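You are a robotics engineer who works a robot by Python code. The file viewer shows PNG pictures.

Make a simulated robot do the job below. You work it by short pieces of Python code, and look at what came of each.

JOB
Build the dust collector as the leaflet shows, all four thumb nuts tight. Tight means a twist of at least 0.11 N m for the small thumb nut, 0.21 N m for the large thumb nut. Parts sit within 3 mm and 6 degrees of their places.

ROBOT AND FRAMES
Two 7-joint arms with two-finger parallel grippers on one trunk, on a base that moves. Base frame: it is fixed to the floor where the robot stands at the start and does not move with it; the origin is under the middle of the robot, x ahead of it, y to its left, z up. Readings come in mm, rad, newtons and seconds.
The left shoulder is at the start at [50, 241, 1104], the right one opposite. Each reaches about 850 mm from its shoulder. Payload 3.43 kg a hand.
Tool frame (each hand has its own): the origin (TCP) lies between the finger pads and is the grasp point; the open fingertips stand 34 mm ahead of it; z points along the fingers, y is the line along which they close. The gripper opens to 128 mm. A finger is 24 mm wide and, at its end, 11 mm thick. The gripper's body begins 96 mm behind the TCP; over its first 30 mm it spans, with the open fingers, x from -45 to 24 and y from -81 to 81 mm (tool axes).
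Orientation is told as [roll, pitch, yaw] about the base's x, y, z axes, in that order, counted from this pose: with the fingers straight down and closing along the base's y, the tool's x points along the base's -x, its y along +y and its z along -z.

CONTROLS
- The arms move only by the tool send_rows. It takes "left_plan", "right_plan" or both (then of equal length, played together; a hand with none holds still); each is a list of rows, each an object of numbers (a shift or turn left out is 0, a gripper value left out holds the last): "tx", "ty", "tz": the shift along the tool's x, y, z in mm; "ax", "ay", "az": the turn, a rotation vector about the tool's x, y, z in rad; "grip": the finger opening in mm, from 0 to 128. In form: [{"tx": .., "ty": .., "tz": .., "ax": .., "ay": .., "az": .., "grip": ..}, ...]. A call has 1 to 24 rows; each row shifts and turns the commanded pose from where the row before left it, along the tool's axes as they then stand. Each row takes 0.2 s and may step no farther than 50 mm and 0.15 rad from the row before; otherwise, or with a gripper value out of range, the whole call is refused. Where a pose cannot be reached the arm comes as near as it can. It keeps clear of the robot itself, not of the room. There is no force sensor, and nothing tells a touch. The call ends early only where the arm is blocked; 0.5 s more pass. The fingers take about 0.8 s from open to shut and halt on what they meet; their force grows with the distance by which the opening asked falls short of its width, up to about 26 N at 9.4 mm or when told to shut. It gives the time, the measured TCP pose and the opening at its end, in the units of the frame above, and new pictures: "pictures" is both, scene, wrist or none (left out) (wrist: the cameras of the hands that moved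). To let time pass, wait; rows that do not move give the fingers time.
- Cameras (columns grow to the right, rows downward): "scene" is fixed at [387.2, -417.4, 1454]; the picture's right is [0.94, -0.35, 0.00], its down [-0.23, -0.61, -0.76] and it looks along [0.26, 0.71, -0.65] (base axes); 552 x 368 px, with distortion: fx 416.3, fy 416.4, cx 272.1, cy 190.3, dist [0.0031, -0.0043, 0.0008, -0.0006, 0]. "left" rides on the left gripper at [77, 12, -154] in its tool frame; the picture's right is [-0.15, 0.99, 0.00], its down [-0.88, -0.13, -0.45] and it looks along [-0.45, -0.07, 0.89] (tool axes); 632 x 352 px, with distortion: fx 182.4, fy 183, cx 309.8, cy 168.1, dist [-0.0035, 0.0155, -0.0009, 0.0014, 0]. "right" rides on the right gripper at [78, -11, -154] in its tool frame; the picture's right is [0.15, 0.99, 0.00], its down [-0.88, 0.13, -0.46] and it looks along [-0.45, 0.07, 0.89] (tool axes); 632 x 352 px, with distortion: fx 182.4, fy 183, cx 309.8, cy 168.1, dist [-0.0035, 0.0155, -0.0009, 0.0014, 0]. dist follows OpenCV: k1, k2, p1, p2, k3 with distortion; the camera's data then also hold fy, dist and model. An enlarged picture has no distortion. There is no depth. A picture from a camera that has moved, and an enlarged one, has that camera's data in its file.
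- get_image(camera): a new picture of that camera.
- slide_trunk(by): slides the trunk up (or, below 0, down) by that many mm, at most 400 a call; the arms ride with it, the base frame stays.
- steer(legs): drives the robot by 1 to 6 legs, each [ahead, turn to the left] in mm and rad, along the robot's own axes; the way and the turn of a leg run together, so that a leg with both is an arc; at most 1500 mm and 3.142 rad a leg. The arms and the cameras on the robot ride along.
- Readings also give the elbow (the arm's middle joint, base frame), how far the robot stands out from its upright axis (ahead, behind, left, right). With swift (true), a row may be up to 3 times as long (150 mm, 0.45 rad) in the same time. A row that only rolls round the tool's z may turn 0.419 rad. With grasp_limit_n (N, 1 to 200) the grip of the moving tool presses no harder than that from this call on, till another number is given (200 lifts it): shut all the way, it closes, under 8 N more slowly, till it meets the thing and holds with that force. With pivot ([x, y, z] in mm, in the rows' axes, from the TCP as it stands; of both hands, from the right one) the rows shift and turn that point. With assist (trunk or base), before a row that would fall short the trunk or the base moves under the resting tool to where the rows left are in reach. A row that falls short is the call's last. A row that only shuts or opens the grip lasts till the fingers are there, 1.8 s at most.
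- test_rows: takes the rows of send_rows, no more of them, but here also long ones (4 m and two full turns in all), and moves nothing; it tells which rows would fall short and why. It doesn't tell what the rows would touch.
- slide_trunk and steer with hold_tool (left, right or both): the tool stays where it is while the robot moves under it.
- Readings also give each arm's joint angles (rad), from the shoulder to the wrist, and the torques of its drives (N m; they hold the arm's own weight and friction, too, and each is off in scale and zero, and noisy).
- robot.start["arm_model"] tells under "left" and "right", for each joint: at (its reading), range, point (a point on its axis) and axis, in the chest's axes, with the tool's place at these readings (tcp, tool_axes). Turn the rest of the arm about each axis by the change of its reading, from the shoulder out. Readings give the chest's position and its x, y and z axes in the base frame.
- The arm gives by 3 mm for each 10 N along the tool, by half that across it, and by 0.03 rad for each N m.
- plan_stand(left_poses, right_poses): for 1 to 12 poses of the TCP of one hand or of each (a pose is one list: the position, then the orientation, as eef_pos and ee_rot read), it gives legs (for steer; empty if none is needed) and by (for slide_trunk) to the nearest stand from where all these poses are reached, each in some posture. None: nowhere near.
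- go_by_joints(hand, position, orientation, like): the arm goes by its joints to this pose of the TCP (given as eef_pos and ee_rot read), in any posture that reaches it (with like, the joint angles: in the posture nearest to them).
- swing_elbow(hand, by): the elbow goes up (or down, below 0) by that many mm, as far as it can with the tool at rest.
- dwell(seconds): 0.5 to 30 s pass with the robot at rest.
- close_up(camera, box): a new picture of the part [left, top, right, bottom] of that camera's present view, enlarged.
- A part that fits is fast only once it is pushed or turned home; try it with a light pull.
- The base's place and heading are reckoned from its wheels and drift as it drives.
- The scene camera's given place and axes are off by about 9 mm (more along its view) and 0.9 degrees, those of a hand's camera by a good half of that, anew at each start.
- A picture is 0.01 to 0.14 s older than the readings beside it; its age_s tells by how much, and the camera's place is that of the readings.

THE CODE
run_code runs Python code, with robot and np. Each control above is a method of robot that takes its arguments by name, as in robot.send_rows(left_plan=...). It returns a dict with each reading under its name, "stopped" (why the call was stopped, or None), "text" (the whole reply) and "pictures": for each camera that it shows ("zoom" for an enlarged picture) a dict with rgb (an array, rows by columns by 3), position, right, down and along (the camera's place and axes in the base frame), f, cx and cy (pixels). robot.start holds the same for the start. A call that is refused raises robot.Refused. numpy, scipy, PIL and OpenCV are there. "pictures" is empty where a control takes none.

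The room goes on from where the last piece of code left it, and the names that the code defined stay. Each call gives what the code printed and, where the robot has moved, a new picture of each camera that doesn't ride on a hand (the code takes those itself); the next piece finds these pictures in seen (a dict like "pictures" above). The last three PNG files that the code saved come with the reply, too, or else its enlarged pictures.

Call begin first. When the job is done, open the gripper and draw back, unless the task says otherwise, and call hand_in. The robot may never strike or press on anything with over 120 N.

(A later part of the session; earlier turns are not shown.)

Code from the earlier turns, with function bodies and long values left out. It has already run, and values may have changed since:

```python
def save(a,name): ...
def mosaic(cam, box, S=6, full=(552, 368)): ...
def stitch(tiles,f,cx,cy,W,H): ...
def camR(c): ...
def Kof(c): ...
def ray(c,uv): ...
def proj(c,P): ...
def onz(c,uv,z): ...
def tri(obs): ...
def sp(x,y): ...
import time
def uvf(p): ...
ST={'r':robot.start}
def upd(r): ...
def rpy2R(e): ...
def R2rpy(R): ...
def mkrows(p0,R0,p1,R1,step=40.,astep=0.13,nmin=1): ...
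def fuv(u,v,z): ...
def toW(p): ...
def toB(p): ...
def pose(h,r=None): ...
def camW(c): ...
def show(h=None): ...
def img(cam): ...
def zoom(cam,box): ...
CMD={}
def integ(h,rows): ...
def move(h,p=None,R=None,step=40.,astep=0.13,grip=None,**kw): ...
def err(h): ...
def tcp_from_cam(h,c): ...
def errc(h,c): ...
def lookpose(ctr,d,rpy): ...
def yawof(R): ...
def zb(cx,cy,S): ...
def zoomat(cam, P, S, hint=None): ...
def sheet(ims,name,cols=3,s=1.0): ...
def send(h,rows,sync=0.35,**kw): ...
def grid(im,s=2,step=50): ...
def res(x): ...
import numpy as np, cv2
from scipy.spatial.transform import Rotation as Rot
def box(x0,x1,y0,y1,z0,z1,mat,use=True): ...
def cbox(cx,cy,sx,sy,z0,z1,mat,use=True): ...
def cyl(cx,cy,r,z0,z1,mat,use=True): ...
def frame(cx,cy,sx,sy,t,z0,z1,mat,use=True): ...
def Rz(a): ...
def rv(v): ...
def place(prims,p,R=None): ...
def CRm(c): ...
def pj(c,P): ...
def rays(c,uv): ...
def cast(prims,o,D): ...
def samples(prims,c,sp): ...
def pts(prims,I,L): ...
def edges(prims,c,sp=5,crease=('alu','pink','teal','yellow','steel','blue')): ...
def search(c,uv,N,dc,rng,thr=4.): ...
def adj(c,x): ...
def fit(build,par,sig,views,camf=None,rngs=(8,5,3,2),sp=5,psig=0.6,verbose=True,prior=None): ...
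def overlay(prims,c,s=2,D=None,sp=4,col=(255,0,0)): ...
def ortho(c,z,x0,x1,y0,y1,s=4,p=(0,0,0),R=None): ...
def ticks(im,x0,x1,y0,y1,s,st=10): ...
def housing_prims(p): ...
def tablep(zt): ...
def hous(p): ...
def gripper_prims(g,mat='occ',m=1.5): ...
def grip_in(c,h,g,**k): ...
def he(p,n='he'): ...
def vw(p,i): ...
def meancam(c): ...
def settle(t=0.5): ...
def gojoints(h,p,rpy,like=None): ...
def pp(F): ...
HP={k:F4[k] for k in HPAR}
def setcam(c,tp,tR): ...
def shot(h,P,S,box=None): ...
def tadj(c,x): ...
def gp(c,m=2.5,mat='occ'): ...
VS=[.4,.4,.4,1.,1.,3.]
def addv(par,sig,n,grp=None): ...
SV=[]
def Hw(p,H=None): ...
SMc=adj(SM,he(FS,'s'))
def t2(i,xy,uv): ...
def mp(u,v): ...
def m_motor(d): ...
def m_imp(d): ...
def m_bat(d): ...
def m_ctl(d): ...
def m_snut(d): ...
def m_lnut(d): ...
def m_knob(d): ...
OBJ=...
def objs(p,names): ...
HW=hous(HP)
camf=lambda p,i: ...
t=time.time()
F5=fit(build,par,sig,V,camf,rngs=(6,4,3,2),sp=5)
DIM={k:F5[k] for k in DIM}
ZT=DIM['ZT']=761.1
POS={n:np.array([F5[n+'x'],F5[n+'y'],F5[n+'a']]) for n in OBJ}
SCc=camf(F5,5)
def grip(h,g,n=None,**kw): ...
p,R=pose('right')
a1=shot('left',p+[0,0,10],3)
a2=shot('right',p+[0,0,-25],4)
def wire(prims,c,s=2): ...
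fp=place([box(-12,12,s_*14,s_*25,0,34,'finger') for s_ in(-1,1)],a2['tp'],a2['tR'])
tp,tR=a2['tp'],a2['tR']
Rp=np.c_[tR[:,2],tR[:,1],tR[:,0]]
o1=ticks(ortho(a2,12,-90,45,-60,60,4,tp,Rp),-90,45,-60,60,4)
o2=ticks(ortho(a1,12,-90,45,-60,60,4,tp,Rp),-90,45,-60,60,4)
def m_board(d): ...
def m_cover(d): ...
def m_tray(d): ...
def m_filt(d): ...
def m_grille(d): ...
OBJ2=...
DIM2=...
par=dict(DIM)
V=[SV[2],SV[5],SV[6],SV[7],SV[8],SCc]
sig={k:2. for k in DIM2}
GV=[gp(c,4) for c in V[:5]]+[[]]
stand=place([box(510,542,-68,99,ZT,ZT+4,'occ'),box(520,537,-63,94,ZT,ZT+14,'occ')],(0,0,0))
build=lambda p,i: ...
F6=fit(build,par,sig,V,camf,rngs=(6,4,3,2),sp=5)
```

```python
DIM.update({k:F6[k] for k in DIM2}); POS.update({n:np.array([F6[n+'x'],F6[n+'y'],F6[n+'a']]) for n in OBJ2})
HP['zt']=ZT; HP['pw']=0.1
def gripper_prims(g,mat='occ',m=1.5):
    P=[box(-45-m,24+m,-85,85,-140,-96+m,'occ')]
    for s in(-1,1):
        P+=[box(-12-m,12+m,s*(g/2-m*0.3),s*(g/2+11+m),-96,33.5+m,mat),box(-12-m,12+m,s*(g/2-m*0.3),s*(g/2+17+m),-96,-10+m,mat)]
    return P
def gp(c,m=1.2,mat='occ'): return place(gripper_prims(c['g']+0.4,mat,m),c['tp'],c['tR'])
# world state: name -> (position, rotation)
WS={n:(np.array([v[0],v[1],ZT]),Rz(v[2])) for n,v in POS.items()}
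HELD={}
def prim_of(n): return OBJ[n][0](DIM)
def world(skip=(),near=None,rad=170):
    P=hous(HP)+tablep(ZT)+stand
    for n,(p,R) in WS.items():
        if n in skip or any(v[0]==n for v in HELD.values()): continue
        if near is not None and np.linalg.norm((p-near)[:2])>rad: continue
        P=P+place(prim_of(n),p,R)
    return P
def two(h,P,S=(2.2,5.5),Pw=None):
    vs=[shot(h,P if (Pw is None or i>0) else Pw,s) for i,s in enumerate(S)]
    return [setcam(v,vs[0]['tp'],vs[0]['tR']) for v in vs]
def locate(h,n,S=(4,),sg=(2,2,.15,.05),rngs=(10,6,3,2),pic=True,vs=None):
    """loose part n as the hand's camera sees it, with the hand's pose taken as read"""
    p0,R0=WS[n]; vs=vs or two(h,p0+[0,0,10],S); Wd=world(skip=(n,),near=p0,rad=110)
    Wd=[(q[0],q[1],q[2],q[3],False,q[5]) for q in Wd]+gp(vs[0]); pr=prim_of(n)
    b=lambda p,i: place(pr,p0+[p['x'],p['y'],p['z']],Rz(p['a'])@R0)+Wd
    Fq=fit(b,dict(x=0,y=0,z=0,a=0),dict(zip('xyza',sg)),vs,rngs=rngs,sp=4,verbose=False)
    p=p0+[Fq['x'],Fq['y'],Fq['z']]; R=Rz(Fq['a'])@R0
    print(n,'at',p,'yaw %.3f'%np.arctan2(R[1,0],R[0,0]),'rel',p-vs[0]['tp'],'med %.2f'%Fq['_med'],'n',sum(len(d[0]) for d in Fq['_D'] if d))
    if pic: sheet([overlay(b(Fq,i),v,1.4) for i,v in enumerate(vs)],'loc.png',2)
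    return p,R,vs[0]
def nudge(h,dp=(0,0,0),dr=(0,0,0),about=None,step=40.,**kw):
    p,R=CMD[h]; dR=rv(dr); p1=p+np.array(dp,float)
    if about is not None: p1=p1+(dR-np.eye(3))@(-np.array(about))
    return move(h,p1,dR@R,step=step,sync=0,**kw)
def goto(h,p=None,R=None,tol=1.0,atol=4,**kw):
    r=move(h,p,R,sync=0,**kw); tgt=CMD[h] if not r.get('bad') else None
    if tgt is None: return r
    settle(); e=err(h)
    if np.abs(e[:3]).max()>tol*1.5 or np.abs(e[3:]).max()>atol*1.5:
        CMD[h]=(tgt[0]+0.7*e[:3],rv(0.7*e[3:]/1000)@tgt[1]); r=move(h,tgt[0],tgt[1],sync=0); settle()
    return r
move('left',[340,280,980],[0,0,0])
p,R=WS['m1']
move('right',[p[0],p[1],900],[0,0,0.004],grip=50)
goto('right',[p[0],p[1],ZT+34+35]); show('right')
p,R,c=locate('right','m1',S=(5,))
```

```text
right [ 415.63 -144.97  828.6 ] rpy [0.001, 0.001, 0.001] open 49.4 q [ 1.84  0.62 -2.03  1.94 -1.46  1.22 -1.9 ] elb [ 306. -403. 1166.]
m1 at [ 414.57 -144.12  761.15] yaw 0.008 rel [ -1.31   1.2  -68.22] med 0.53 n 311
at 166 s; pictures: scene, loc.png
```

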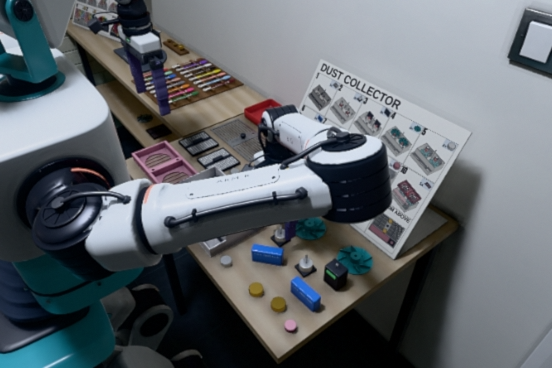

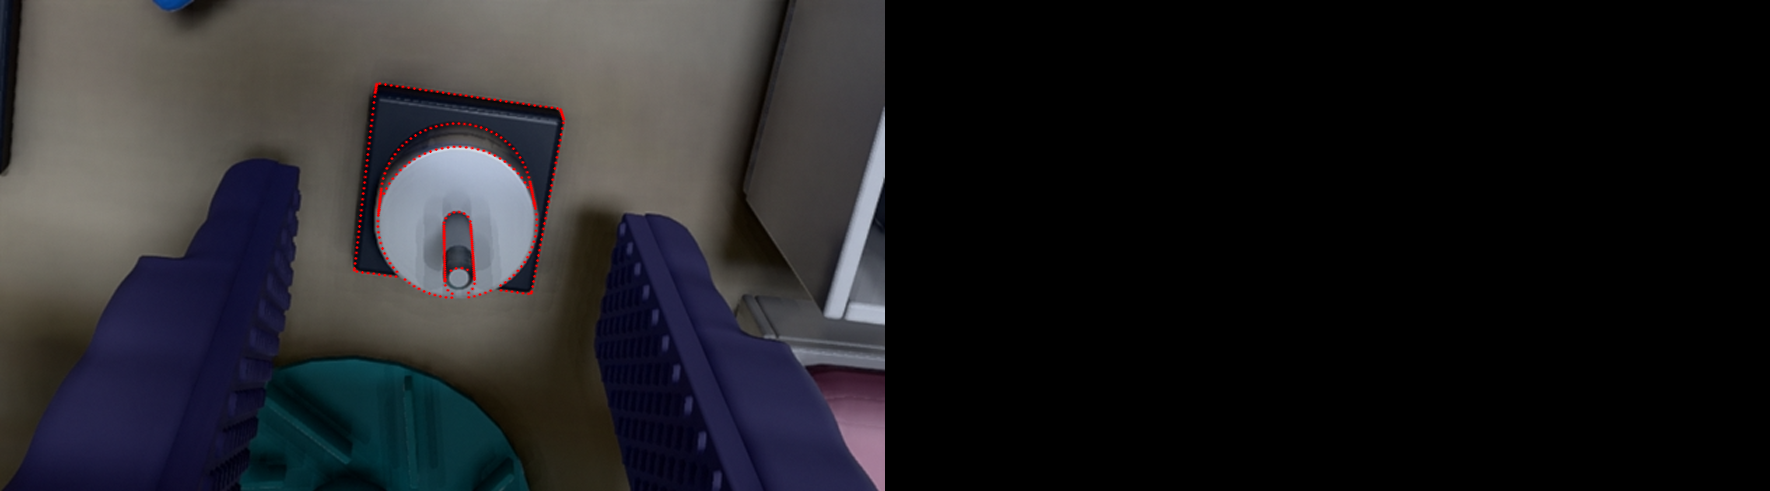

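```python
def center_on(h,n,zrel,S=(5.5,),off=(0,0),tol=0.5,it=3,yaw=None,sg=(2,2,.15,.05)):
    """bring the TCP to zrel above the part's origin and over it"""
    for k in range(it+1):
        p,R,c=locate(h,n,S=S,sg=sg); d=p+np.r_[off,zrel]-c['tp']
        if k==it or (np.abs(d[:2]).max()<tol and abs(d[2])<1.0): break
        nudge(h,d*[1,1,1 if abs(d[2])>0.7 else 0]); settle()
    return p,R,c
def take(h,n,g=0,N=200,S=(5.5,),sg=(1.5,1.5,.15,.05)):
    r=grip(h,g,N); settle(); print('opening',ST['r'][h+'_opening'])
    p,R,c=locate(h,n,S=S,sg=sg)
    HELD[h]=[n,c['tR'].T@(p-c['tp']),c['tR'].T@R]; print('in hand',HELD[h][1])
nudge('right',[-1.3,1.2,-23]); settle()
center_on('right','m1',44.5)
take('right','m1')
```

```text
m1 at [ 413.87 -143.4   761.19] yaw 0.006 rel [  0.04  -0.19 -44.51] med 0.75 n 374
opening 26.6
m1 at [ 413.92 -142.91  761.16] yaw 0.008 rel [  0.04   0.31 -44.55] med 0.64 n 242
in hand [-0.09  0.29 44.55]
at 168 s; pictures: scene, loc.png
```

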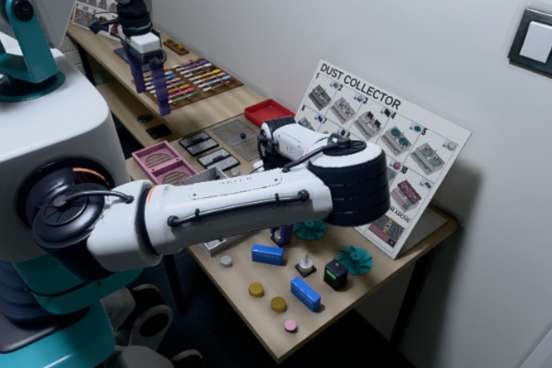

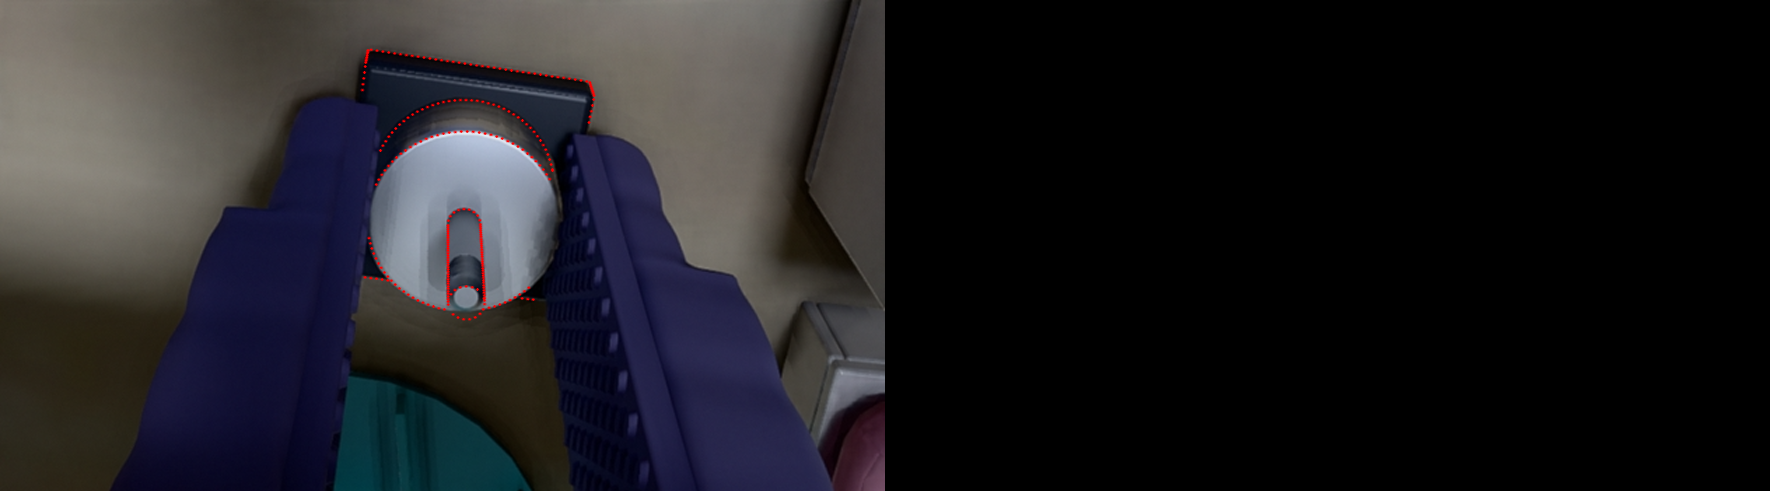

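```python
def Hpose(x,y,z,a=0): return Hw([x,y,z]),Rz(HP['ha']+a)
def tcp_for(h,p,R):
    n,pr,Rr=HELD[h]; tR=R@Rr.T; return p-tR@pr,tR
def measure(h,tgt=None,S=(2.3,5.5),sh=(.7,.5,.15,6,6,15),extra=None,rngs=(6,4,3,2),vs=None,upd_=True,ctr_=None,pic=True,Pw=None):
    """true TCP pose from the fixed parts, pose of the held part in the hand, and its offset from tgt"""
    held=HELD.get(h); tp,tR=pose(h)
    P=ctr_ if ctr_ is not None else tp+tR@held[1]
    vs=vs or two(h,P,S,Pw=Pw if Pw is not None else (P+Hw([-15,0,790]))/2)
    Wd=world(near=vs[0]['tp'],rad=150)+(extra or [])
    par={'d%d'%j:0 for j in range(6)}; sig={'d%d'%j:VS[j]*1.5 for j in range(6)}
    if held:
        par.update({'h%d'%j:0 for j in range(6)}); sig.update({'h%d'%j:sh[j] for j in range(6)}); pr=prim_of(held[0])
    cf=lambda p,i: tadj(vs[i],he(p,'d'))
    def inh(p): x=np.array(he(p,'h')); return held[1]+x[:3],rv(x[3:]/1000)@held[2]
    def b(p,i):
        c=cf(p,i); P=Wd+gp(c)
        if held: q,R=inh(p); P=P+place(pr,c['tp']+c['tR']@q,c['tR']@R)
        return P
    Fq=fit(b,par,sig,vs,cf,rngs=rngs,sp=4,verbose=False); c=cf(Fq,0)
    out=dict(tp=c['tp'],tR=c['tR'],vs=[cf(Fq,i) for i in range(len(vs))],F=Fq)
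    s='med %.2f d %s'%(Fq['_med'],np.round(he(Fq,'d'),1).tolist())
    if held:
        q,R=inh(Fq); out['p']=c['tp']+c['tR']@q; out['R']=c['tR']@R; s+=' inhand %s dh %s'%(q,np.round(he(Fq,'h'),1).tolist()[3:])
        if upd_: HELD[h]=[held[0],q,R]
        if tgt is not None:
            out['e']=out['p']-tgt[0]; out['er']=Rot.from_matrix(out['R']@tgt[1].T).as_rotvec(); s+='\n   OFF %s mm %s mrad'%(out['e'],np.round(out['er']*1000,0))
    print(s)
    if pic: sheet([overlay(b(Fq,i),cf(Fq,i),1.4) for i in range(len(vs))],'loc.png',2)
    return out
def carry(h,tgt,dz,zsafe):
    p,R=CMD[h]; tp,tR=tcp_for(h,*tgt)
    move(h,[p[0],p[1],p[2]+15],step=8,sync=0); move(h,[p[0],p[1],zsafe]); move(h,[tp[0],tp[1],zsafe],tR); goto(h,tp+[0,0,dz],tR)
T=Hpose(0,50,HP['zf'])
carry('right',T,14,915)
M=measure('right',T)
```

```text
med 0.28 d [0.4, -0.3, 0.1, 0.5, -1.6, -0.8] inhand [ 0.08  0.08 44.55] dh [3.2, 6.9, -6.1]
   OFF [ 1.64 -0.27 14.58] mm [-6.  5.  8.] mrad
at 174 s; pictures: scene, loc.png
```

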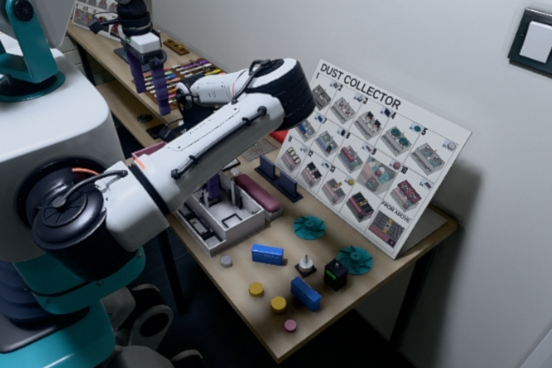

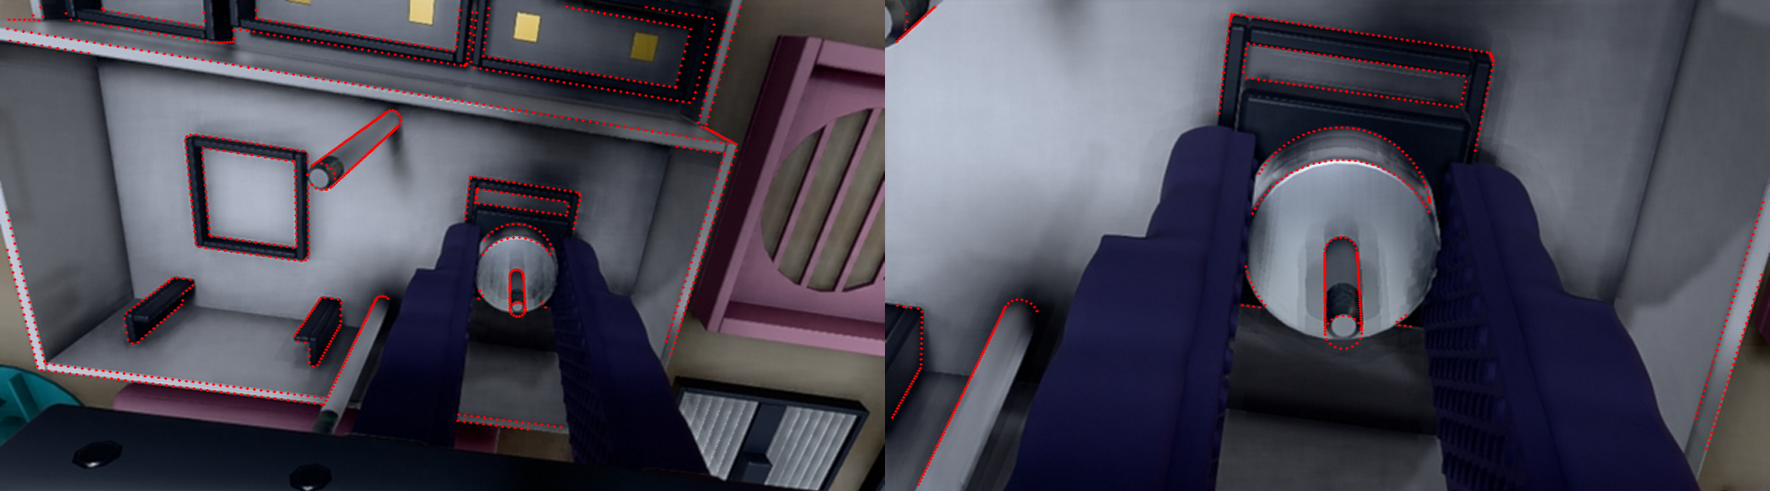

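```python
def servo(h,T,dz,tol=0.25,atol=10,it=6,rot=(0,0,1),ztol=0.7,gain=1.0,**kw):
    M=kw.pop('M',None) or measure(h,T,**kw)
    for k in range(it):
        d=np.array([0,0,dz])-M['e']; dr=-M['er']*rot
        if np.abs(d[:2]).max()<tol and abs(d[2])<ztol and np.abs(dr).max()*1000<atol: M['ok']=True; return M
        if abs(d[2])<ztol: d[2]=0
        if np.abs(dr).max()*1000<atol*0.6: dr=dr*0
        d[:2]*=gain
        print(' nudge',d,np.round(dr*1000))
        nudge(h,d,dr,about=M['p']-M['tp']); settle(); M=measure(h,T,**kw)
    d=np.array([0,0,dz])-M['e']; M['ok']=bool(np.abs(d[:2]).max()<tol); return M
M=servo('right',T,7.2,M=M,sh=(.4,.3,.1,3,3,8))
```

```text
nudge [-1.64  0.27 -7.38] [ 0. -0. -8.]
med 0.29 d [-0.1, -0.7, 0.2, 0.9, 0.5, -1.0] inhand [-0.01  0.05 44.55] dh [0.4, -1.2, 4.9]
   OFF [0.08 0.15 7.35] mm [-5.  4. -6.] mrad
at 175 s; pictures: scene, loc.png
```

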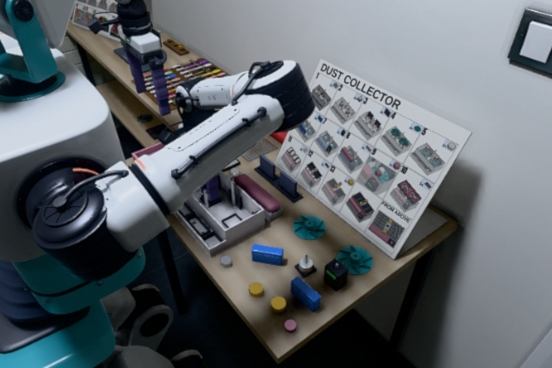

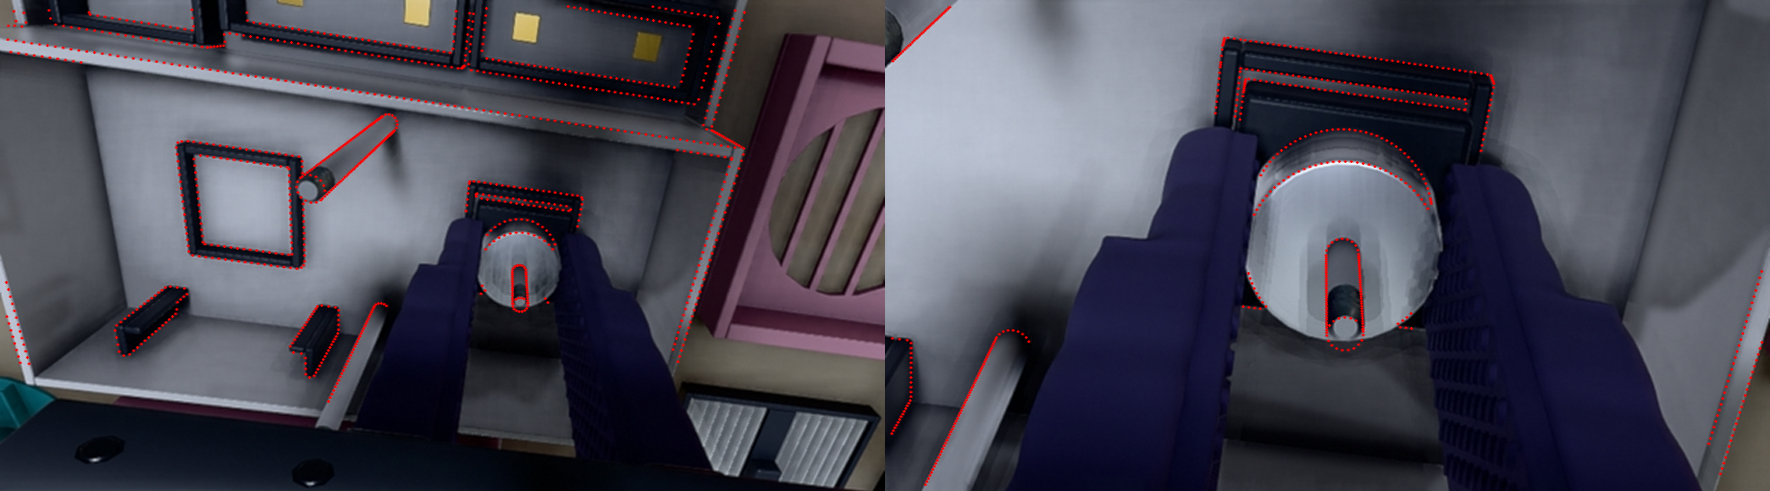

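```python
def lower(h,T,steps,lat=True,**kw):
    M=kw.pop('M',None); z=M['e'][2] if M else None
    for s_ in steps:
        d=np.array([0,0,-s_],float)
        if lat and M is not None: d[:2]=-np.clip(M['e'][:2],-.5,.5)*(np.abs(M['e'][:2])>0.2)
        nudge(h,d,step=3); settle(); M=measure(h,T,**kw)
        if z is not None: z-=s_; print('   commanded height %.2f, lag %.2f'%(z,M['e'][2]-z),'tq',ST['r'][h+'_joint torques'])
    return M
M=lower('right',T,[3.5,3,2],M=M,sh=(.3,.2,.2,3,3,6))
```

```text
med 0.29 d [1.2, -0.3, 0.1, 0.1, -0.6, -0.1] inhand [-0.03  0.02 44.51] dh [0.8, -1.6, 0.7]
   OFF [-0.3  -0.54  4.7 ] mm [-6.  3. -7.] mrad
   commanded height 3.85, lag 0.85 tq [11.41, 2.37, 4.89, -1.55, 0.03, 0.01, -0.03]
med 0.29 d [0.5, -0.3, 0.1, -0.6, -0.4, 0.4] inhand [-0.06 -0.01 44.44] dh [0.8, -1.5, -0.7]
   OFF [-0.35 -0.01  2.37] mm [-9.  1. -6.] mrad
   commanded height 0.85, lag 1.52 tq [11.43, 1.68, 5.57, -1.8, 0.09, -0.67, 0.0]
med 0.28 d [-0.6, -0.3, 0.1, -0.7, 0.2, -0.4] inhand [-0.08  0.   44.35] dh [0.1, -1.4, -1.7]
   OFF [-0.36 -0.02  0.35] mm [-7. -1. -4.] mrad
   commanded height -1.15, lag 1.50 tq [11.37, 2.63, 5.05, -1.83, 0.05, -0.18, 0.01]
at 179 s; pictures: scene, loc.png
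```

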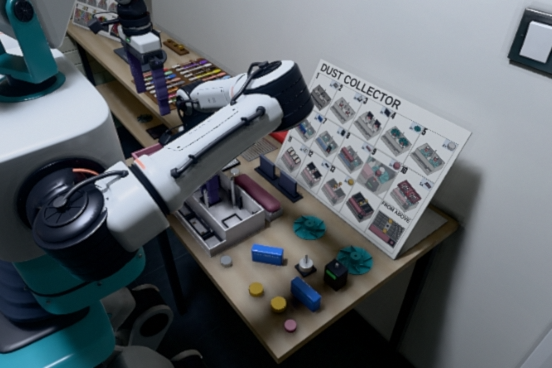

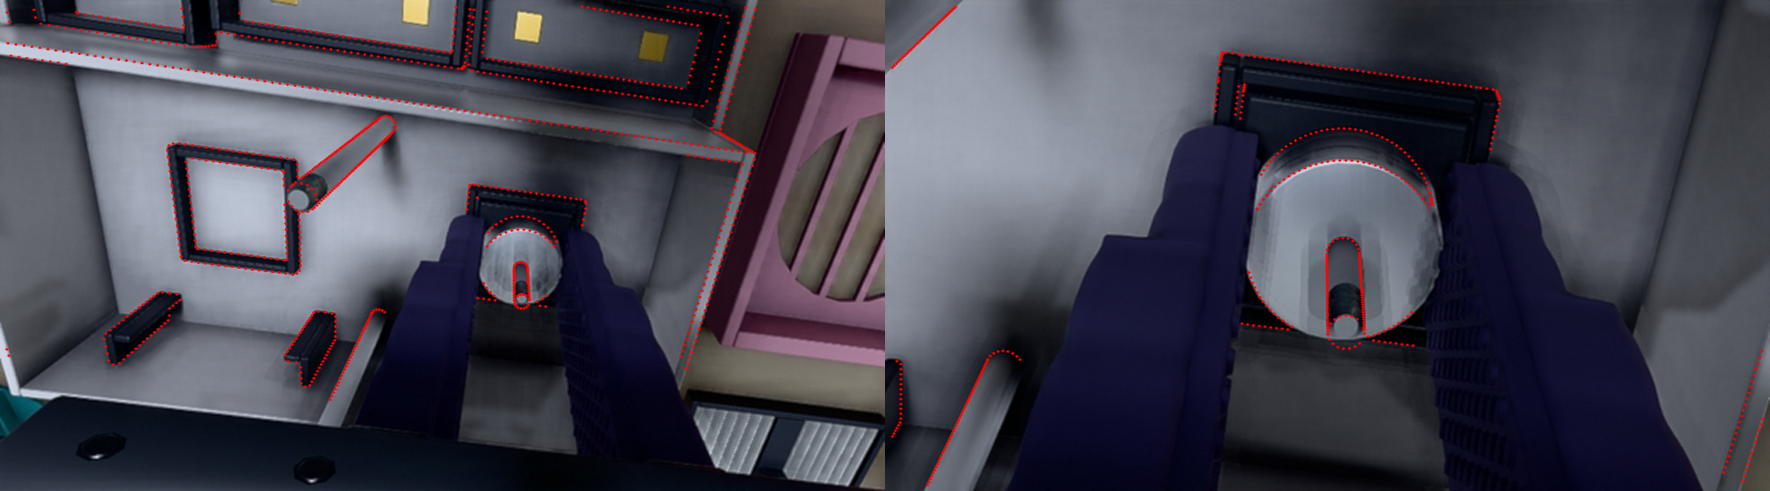

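```python
M=lower('right',T,[2,2],M=M,lat=False,sh=(.3,.2,.3,3,3,6))
```

```text
med 0.28 d [-0.5, -0.3, 0.1, -0.9, -0.5, -0.6] inhand [-0.07 -0.01 44.22] dh [-0.1, -1.3, -0.8]
   OFF [-0.38 -0.01  0.4 ] mm [-5. -2. -3.] mrad
   commanded height -1.65, lag 2.05 tq [10.31, 2.24, 3.82, -1.65, -0.04, -0.32, 0.03]
med 0.28 d [-0.2, -0.7, 0.2, -0.8, -1.4, -0.4] inhand [-0.06 -0.01 44.12] dh [-0.3, -1.0, -0.3]
   OFF [-0.33  0.    0.5 ] mm [-4. -1. -3.] mrad
   commanded height -3.65, lag 4.15 tq [9.4, 2.3, 2.56, -1.84, -0.43, -0.25, -0.01]
at 180 s; pictures: scene, loc.png
```

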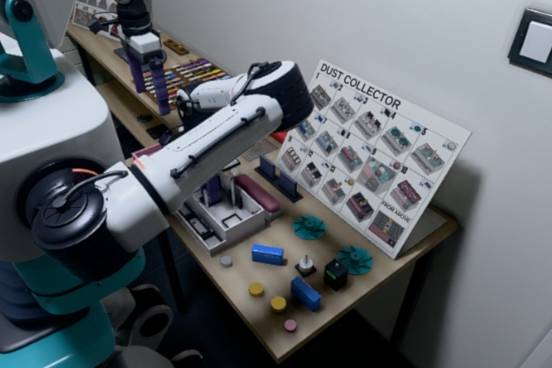

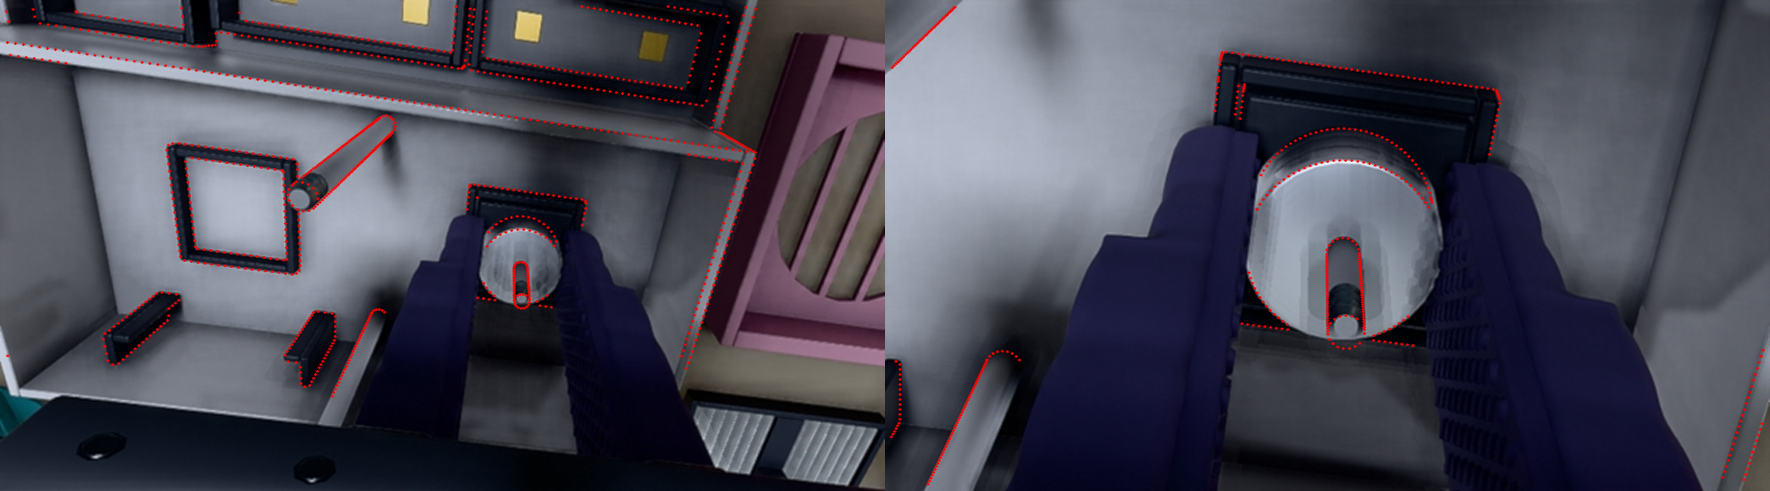

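```python
HELD['right'][1][2]=44.5
kw=dict(sh=(.3,.2,.3,3,3,6),upd_=False)
M=lower('right',T,[3],M=M,lat=False,**kw)
for s_ in (7,2,1.5):
    nudge('right',[0,0,s_],step=3); settle(); M=measure('right',T,**kw); print(ST['r']['right_joint torques'],CMD['right'][0][2]-M['tp'][2])
```

```text
med 0.27 d [-0.5, -0.6, 0.1, -0.9, -1.2, -0.3] inhand [-0.15 -0.02 44.32] dh [0.3, -0.3, -0.1]
   OFF [-0.15  0.02  0.23] mm [-5. -4. -3.] mrad
   commanded height -2.50, lag 2.73 tq [7.5, 1.07, 1.53, -1.29, -0.33, -0.85, 0.03]
med 0.26 d [-0.5, -0.6, 0.1, -0.9, -1.0, -0.9] inhand [-0.14  0.   44.31] dh [0.2, -0.2, -0.4]
   OFF [-0.13 -0.02  0.3 ] mm [-5. -3. -3.] mrad
[10.87, 2.24, 3.95, -1.4, 0.06, -0.11, 0.0] -1.9397367365982063
med 0.27 d [-0.5, -0.5, 0.1, -0.8, -0.6, -0.1] inhand [-0.15  0.   44.31] dh [0.2, -0.3, -0.6]
   OFF [-0.3  -0.01  0.38] mm [-7. -5. -2.] mrad
[10.96, 1.2, 5.26, -1.0, 0.44, -0.43, 0.05] -0.01877051458495771
med 0.30 d [0.7, -0.0, 0.9, -1.0, -0.6, -0.7] inhand [-0.15  0.01 44.33] dh [-0.2, -0.3, -0.0]
   OFF [-0.32 -0.04  1.96] mm [-7. -6. -2.] mrad
[10.68, 1.53, 5.0, -0.75, 0.63, -0.27, 0.06] -0.11053186916331015
at 185 s; pictures: scene, loc.png
```

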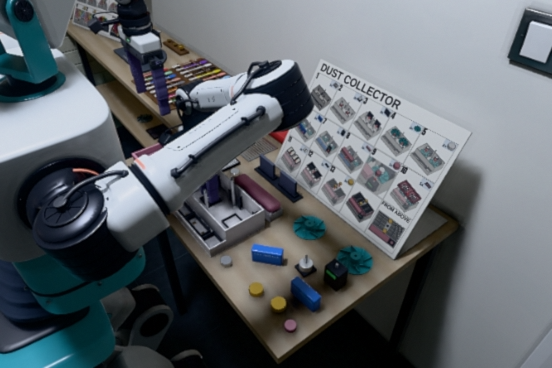

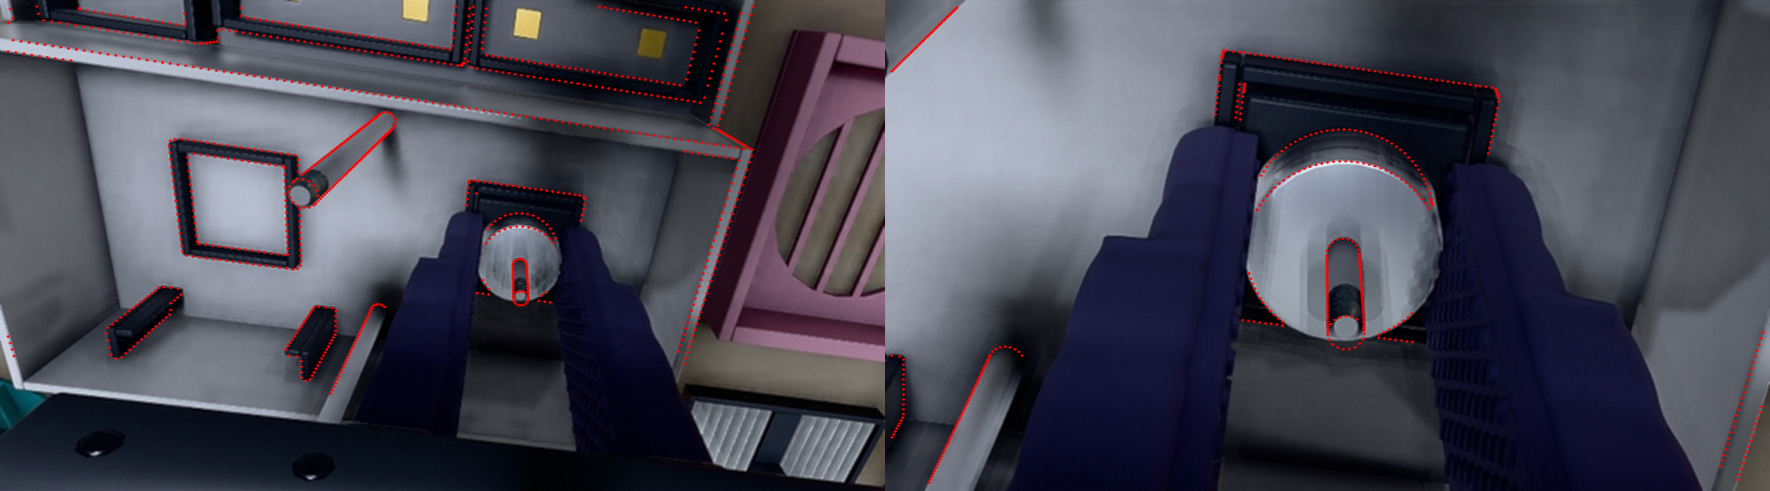

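```python
def release(h,g,T,up=None,zs=None):
    n=HELD[h][0]; grip(h,g); del HELD[h]; WS[n]=T
    if up: nudge(h,[0,0,up],step=10)
    if zs: p,R=CMD[h]; move(h,[p[0],p[1],zs])
def pick(h,n,zrel,g,yaw=None,zs=915,pre=28,off=(0,0),N=200,S=5.5,tol=0.5,sg=(2,2,.15,.05)):
    p,R=WS[n]; yaw=np.arctan2(R[1,0],R[0,0]) if yaw is None else yaw
    move(h,[p[0]+off[0],p[1]+off[1],zs],[0,0,yaw],grip=g); goto(h,[p[0]+off[0],p[1]+off[1],p[2]+zrel+pre])
    p,R,c=locate(h,n,S=(S-1,),sg=sg); WS[n]=(p*[1,1,0]+[0,0,WS[n][0][2]],R)
    nudge(h,p+np.r_[off,zrel]-c['tp'],step=12); settle()
    center_on(h,n,zrel,S=(S,),off=off,tol=tol,sg=sg)
nudge('right',[0,0,-4],step=3); settle(); M=measure('right',T,**kw)
release('right',42,T,25,915)
pick('right','m2',44.5,50); take('right','m2')
T=Hpose(0,-50,767.6)
carry('right',T,14,915)
kw=dict(sh=(.4,.3,.1,4,4,12),upd_=False)
M=servo('right',T,7.3,**kw)
```

```text
med 0.27 d [0.2, -0.1, 1.2, -1.1, -0.3, -0.8] inhand [-0.15 -0.02 44.3 ] dh [0.6, -0.2, -0.4]
   OFF [-0.29 -0.02  0.23] mm [-6. -4. -2.] mrad
m2 at [ 405.03 -240.84  761.15] yaw -0.075 rel [  1.05   0.67 -73.55] med 0.38 n 265
m2 at [ 404.91 -241.06  761.16] yaw -0.076 rel [ -0.85   0.88 -43.31] med 0.71 n 373
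m2 at [ 405.18 -240.95  761.16] yaw -0.076 rel [ -0.16   0.25 -44.19] med 0.76 n 369
opening 26.4
m2 at [ 404.44 -239.95  761.16] yaw -0.074 rel [  0.48   0.27 -44.51] med 0.55 n 232
in hand [-0.59  0.38 44.51]
med 0.30 d [1.1, -0.4, -0.8, -0.1, -0.0, 1.3] inhand [-0.56  0.16 44.51] dh [1.3, 4.0, 0.6]
   OFF [ 1.16  0.55 13.45] mm [4. 2. 5.] mrad
 nudge [-1.16 -0.55 -6.15] [-0. -0. -0.]
med 0.33 d [0.9, 0.3, 0.2, -0.4, 0.5, -0.1] inhand [-0.56  0.1  44.5 ] dh [2.5, 4.0, 1.6]
   OFF [-0.28  0.57  7.37] mm [3. 3. 3.] mrad
 nudge [ 0.28 -0.57  0.  ] [-0. -0. -0.]
med 0.32 d [0.9, 0.3, 0.2, -0.4, 0.5, -0.2] inhand [-0.56  0.1  44.5 ] dh [2.5, 4.2, 1.6]
   OFF [-0.25  0.58  7.44] mm [3. 3. 3.] mrad
 nudge [ 0.25 -0.58  0.  ] [-0. -0. -0.]
med 0.32 d [0.7, 0.0, 0.4, -0.5, -0.5, 0.3] inhand [-0.54  0.1  44.5 ] dh [2.6, 4.8, 2.1]
   OFF [ 0.65 -0.07  8.28] mm [3. 4. 3.] mrad
 nudge [-0.65  0.07 -0.98] [-0. -0. -0.]
med 0.33 d [0.9, -0.2, -0.1, -0.5, 0.6, 0.4] inhand [-0.57  0.09 44.5 ] dh [2.8, 3.9, 1.7]
   OFF [-0.23  0.55  7.02] mm [3. 3. 4.] mrad
 nudge [ 0.23 -0.55  0.  ] [-0. -0. -0.]
med 0.34 d [0.9, -0.3, -0.1, -0.2, 1.0, 0.1] inhand [-0.56  0.1  44.5 ] dh [2.5, 4.2, 1.8]
   OFF [-0.13  0.51  7.08] mm [3. 3. 3.] mrad
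 nudge [ 0.13 -0.51  0.  ] [-0. -0. -0.]
med 0.33 d [0.9, -0.3, -0.1, -0.2, 0.9, 0.1] inhand [-0.56  0.1  44.5 ] dh [2.5, 4.2, 1.9]
   OFF [-0.13  0.51  7.07] mm [3. 3. 3.] mrad
at 208 s; pictures: scene, loc.png
```

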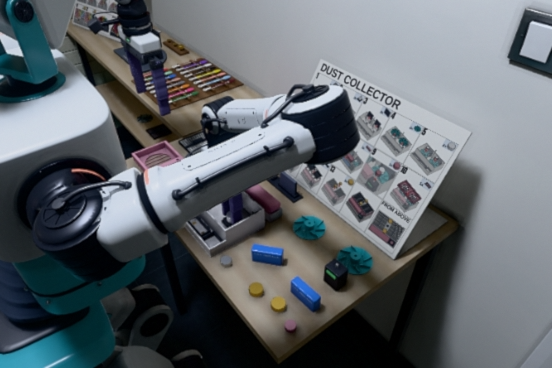

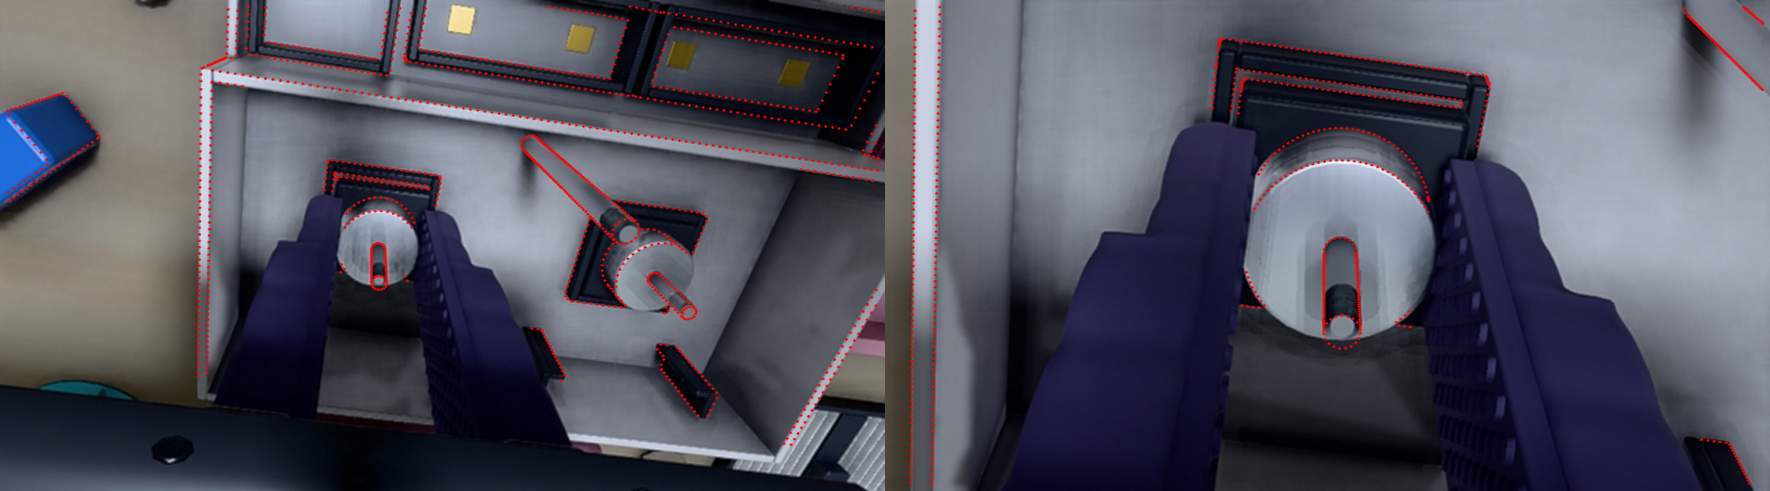

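```python
def path(h,poses,**kw):
    p0,R0=CMD[h]; rows=[]
    for p,R,n in poses:
        rows+=mkrows(p0,R0,np.array(p,float),R,nmin=n); p0,R0=np.array(p,float),R
    return send(h,rows,sync=0,**kw)
def reapproach(h,dp,dr=(0,0,0),about=(0,0,0),up=6,side=(2.5,2.5)):
    p,R=CMD[h]; dR=rv(dr); p1=p+np.array(dp,float)+(dR-np.eye(3))@(-np.array(about)); R1=dR@R
    top=max(p[2],p1[2])+up; a_=np.r_[p1[:2],top]
    return path(h,[(np.r_[p[:2],top],R,1),(a_+np.r_[side,0],R1,1),(a_+np.r_[side,0],R1,1),(a_,R1,1),(a_,R1,1),(p1,R1,3)])
def servo(h,T,dz,tol=0.25,atol=10,it=6,rot=(0,0,1),ztol=0.7,gain=0.9,side=(2.5,2.5),up=6,**kw):
    M=kw.pop('M',None) or measure(h,T,**kw)
    for k in range(it):
        d=np.array([0,0,dz])-M['e']; dr=-M['er']*rot
        if np.abs(d[:2]).max()<tol and abs(d[2])<ztol and np.abs(dr).max()*1000<atol: M['ok']=True; return M
        if abs(d[2])<ztol*.5: d[2]=0
        if np.abs(dr).max()*1000<atol*0.6: dr=dr*0
        d[:2]*=gain
        reapproach(h,d,dr,about=M['p']-M['tp'],side=side,up=up if d[2]>-3 else 1); settle(); M=measure(h,T,**kw)
    d=np.array([0,0,dz])-M['e']; M['ok']=bool(np.abs(d[:2]).max()<tol); return M
reapproach('right',[0,0,0]); settle()
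M=servo('right',T,7.2,**kw)
```

```text
med 0.34 d [0.3, -0.8, 0.0, -0.4, 0.3, -0.1] inhand [-0.57  0.15 44.51] dh [1.7, 3.7, 2.8]
   OFF [-0.22 -0.49  6.81] mm [4. 3. 2.] mrad
med 0.33 d [0.8, 0.4, -0.4, -0.6, -0.1, -0.3] inhand [-0.54  0.11 44.5 ] dh [2.7, 4.6, 1.3]
   OFF [0.49 0.5  6.75] mm [3. 4. 4.] mrad
med 0.32 d [0.6, -0.6, -0.2, -0.3, -0.0, -0.3] inhand [-0.57  0.15 44.51] dh [1.6, 4.0, 2.6]
   OFF [-0.22 -0.55  7.12] mm [3. 3. 3.] mrad
med 0.32 d [0.9, -0.1, -0.6, -1.3, 0.3, -0.4] inhand [-0.54  0.1  44.5 ] dh [3.0, 4.6, 1.0]
   OFF [0.21 1.16 7.41] mm [2. 4. 4.] mrad
med 0.32 d [1.0, 0.4, -0.7, -0.4, -0.2, -0.3] inhand [-0.56  0.11 44.51] dh [2.5, 4.3, 2.8]
   OFF [-0.08 -1.5   7.42] mm [3. 3. 2.] mrad
med 0.33 d [-0.6, -0.5, -0.2, -0.2, 0.4, 0.4] inhand [-0.57  0.1  44.5 ] dh [3.1, 3.9, 1.4]
   OFF [-0.32  0.01  7.38] mm [3. 3. 4.] mrad
med 0.32 d [-0.6, -0.5, -0.2, 0.1, 0.6, 0.4] inhand [-0.54  0.12 44.5 ] dh [2.5, 4.6, 1.3]
   OFF [0.12 0.34 7.28] mm [3. 4. 4.] mrad
at 225 s; pictures: scene, loc.png
```

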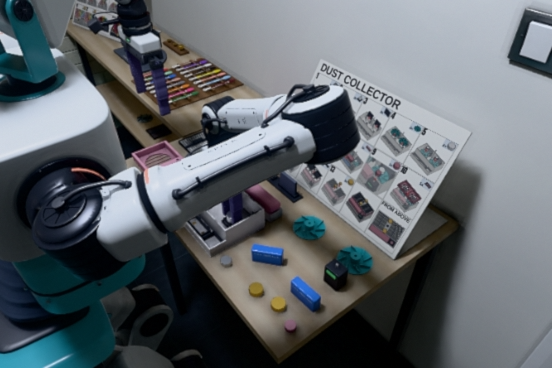

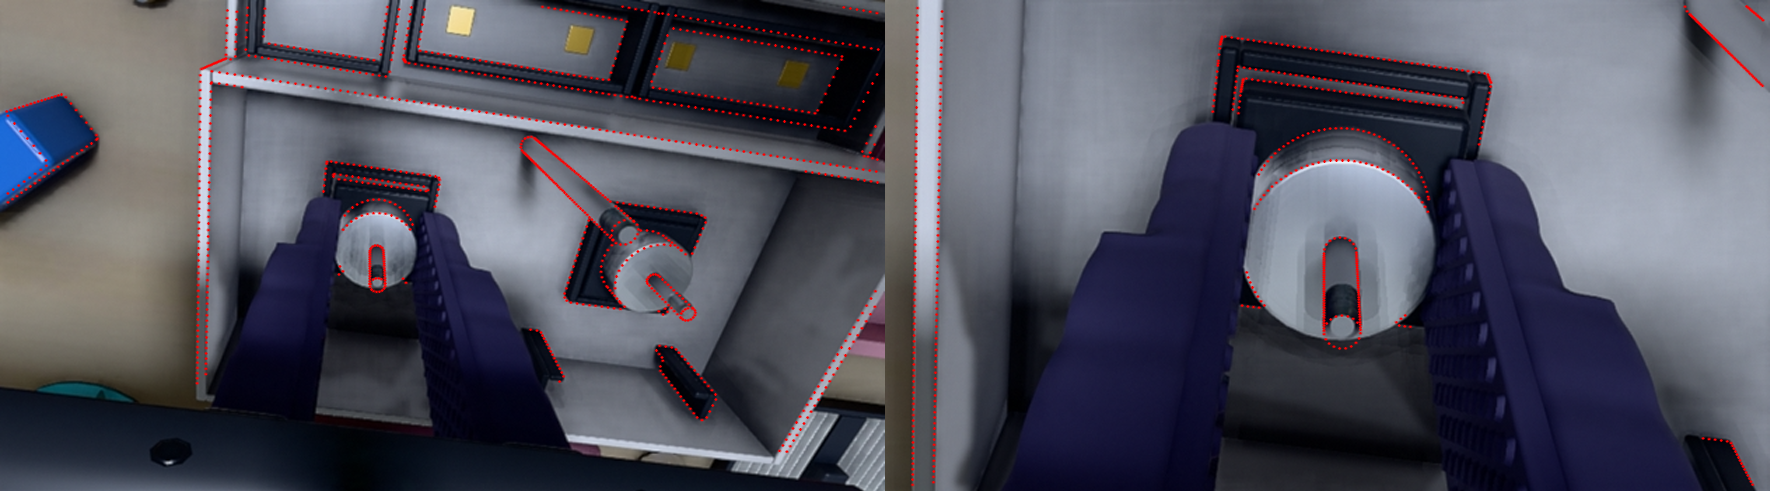

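```python
M=lower('right',T,[3.5,3,2.5,2],M=M,lat=False,sh=(.3,.2,.2,3,3,8),upd_=False)
```

```text
med 0.35 d [0.5, -0.3, -0.5, -0.2, -0.2, -1.6] inhand [-0.57  0.16 44.42] dh [1.3, 2.7, -0.2]
   OFF [0.23 0.34 4.29] mm [4. 2. 5.] mrad
   commanded height 3.78, lag 0.50 tq [11.36, 1.47, 4.49, -1.08, 0.0, -0.02, 0.0]
med 0.38 d [0.3, -0.7, -0.2, 0.6, -0.4, -0.5] inhand [-0.71  0.2  44.4 ] dh [0.6, -0.5, -4.8]
   OFF [0.37 0.39 1.1 ] mm [ 5. -1. 10.] mrad
   commanded height 0.78, lag 0.31 tq [11.4, 1.95, 4.77, -1.05, 0.03, -0.04, -0.04]
med 0.37 d [1.3, 0.2, 0.2, -0.1, -0.7, -0.5] inhand [-0.72  0.2  44.4 ] dh [0.7, -0.7, -4.1]
   OFF [0.39 0.37 0.13] mm [ 3. -2.  9.] mrad
   commanded height -1.72, lag 1.85 tq [10.66, 1.23, 4.22, -1.17, -0.02, -0.12, -0.01]
med 0.35 d [1.0, 0.2, 0.3, -0.2, -0.6, 0.7] inhand [-0.72  0.19 44.39] dh [0.9, -0.5, -5.0]
   OFF [0.41 0.38 0.03] mm [-1. -2.  9.] mrad
   commanded height -3.72, lag 3.75 tq [9.56, 1.39, 3.18, -1.03, -0.14, -0.38, 0.0]
at 229 s; pictures: scene, loc.png
```

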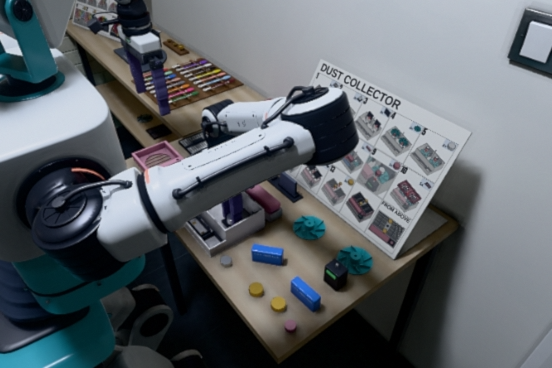

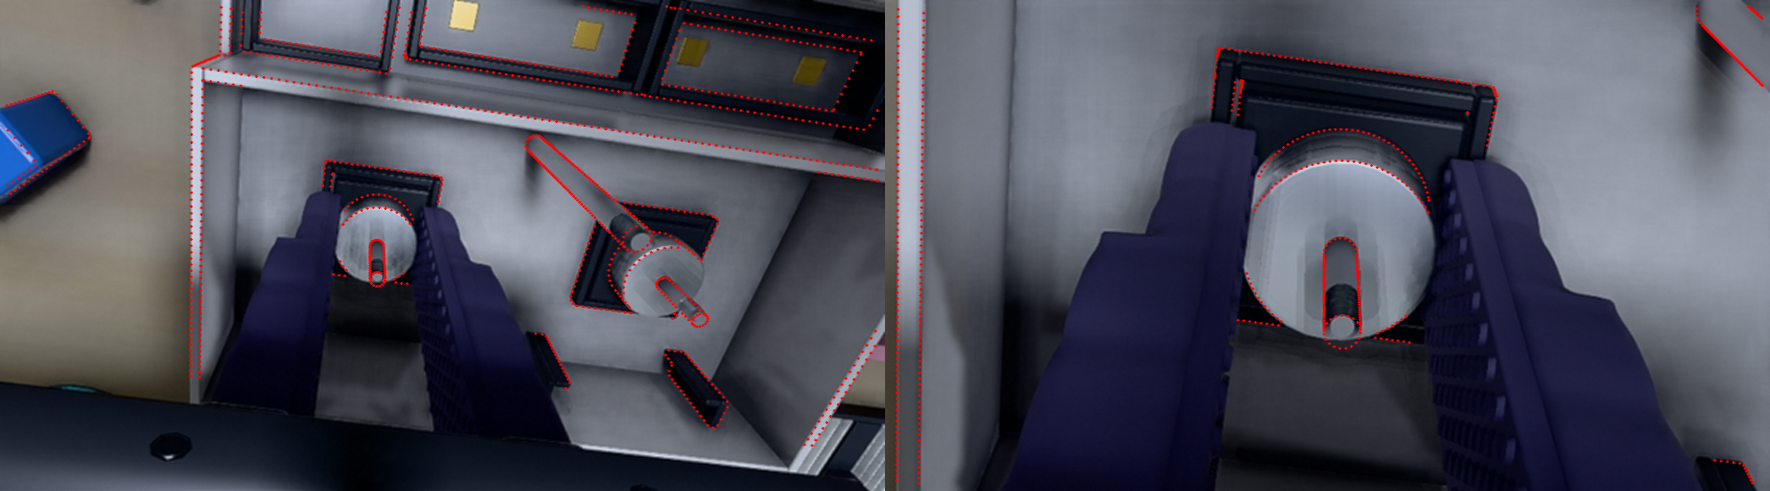

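```python
nudge('right',[0,0,3]); release('right',42,T,25,915)
def m_board(d): return [cbox(0,0,d['Bw'],d['Bl'],0,d['Bh'],'navy')]
DIM.update(Bw=8,Bl=59,Bh=47.7)
for n in('B1','B2'): OBJ[n]=(m_board,); WS[n][0][2]=ZT+4
stand=place([box(510,542,-68,99,ZT,ZT+4,'occ'),box(521,536,-61,7,ZT,ZT+13,'occ'),box(521,536,27,95,ZT,ZT+13,'occ')],(0,0,0))
p,R=WS['B1']
move('right',[450,20,915],[0,0,0],grip=34); goto('right',[p[0]-10,p[1],905],[0,0,0]); b0=shot('right',p+[0,0,30],5)
goto('right',[p[0],p[1],875],[0,0,-1.567]); b1=shot('right',p+[0,0,30],4.5); show('right')
sheet([overlay(world(near=p)+gp(b),b,1.4) for b in(b0,b1)],'loc.png',2)
```

```text
right [529.59  60.22 874.6 ] rpy [0.001, 0.0, -1.569] open 34.4 q [ 1.8  -0.15 -1.99  0.93 -1.11  1.36 -0.59] elb [ 350. -177. 1167.]
at 241 s; pictures: scene, loc.png
```

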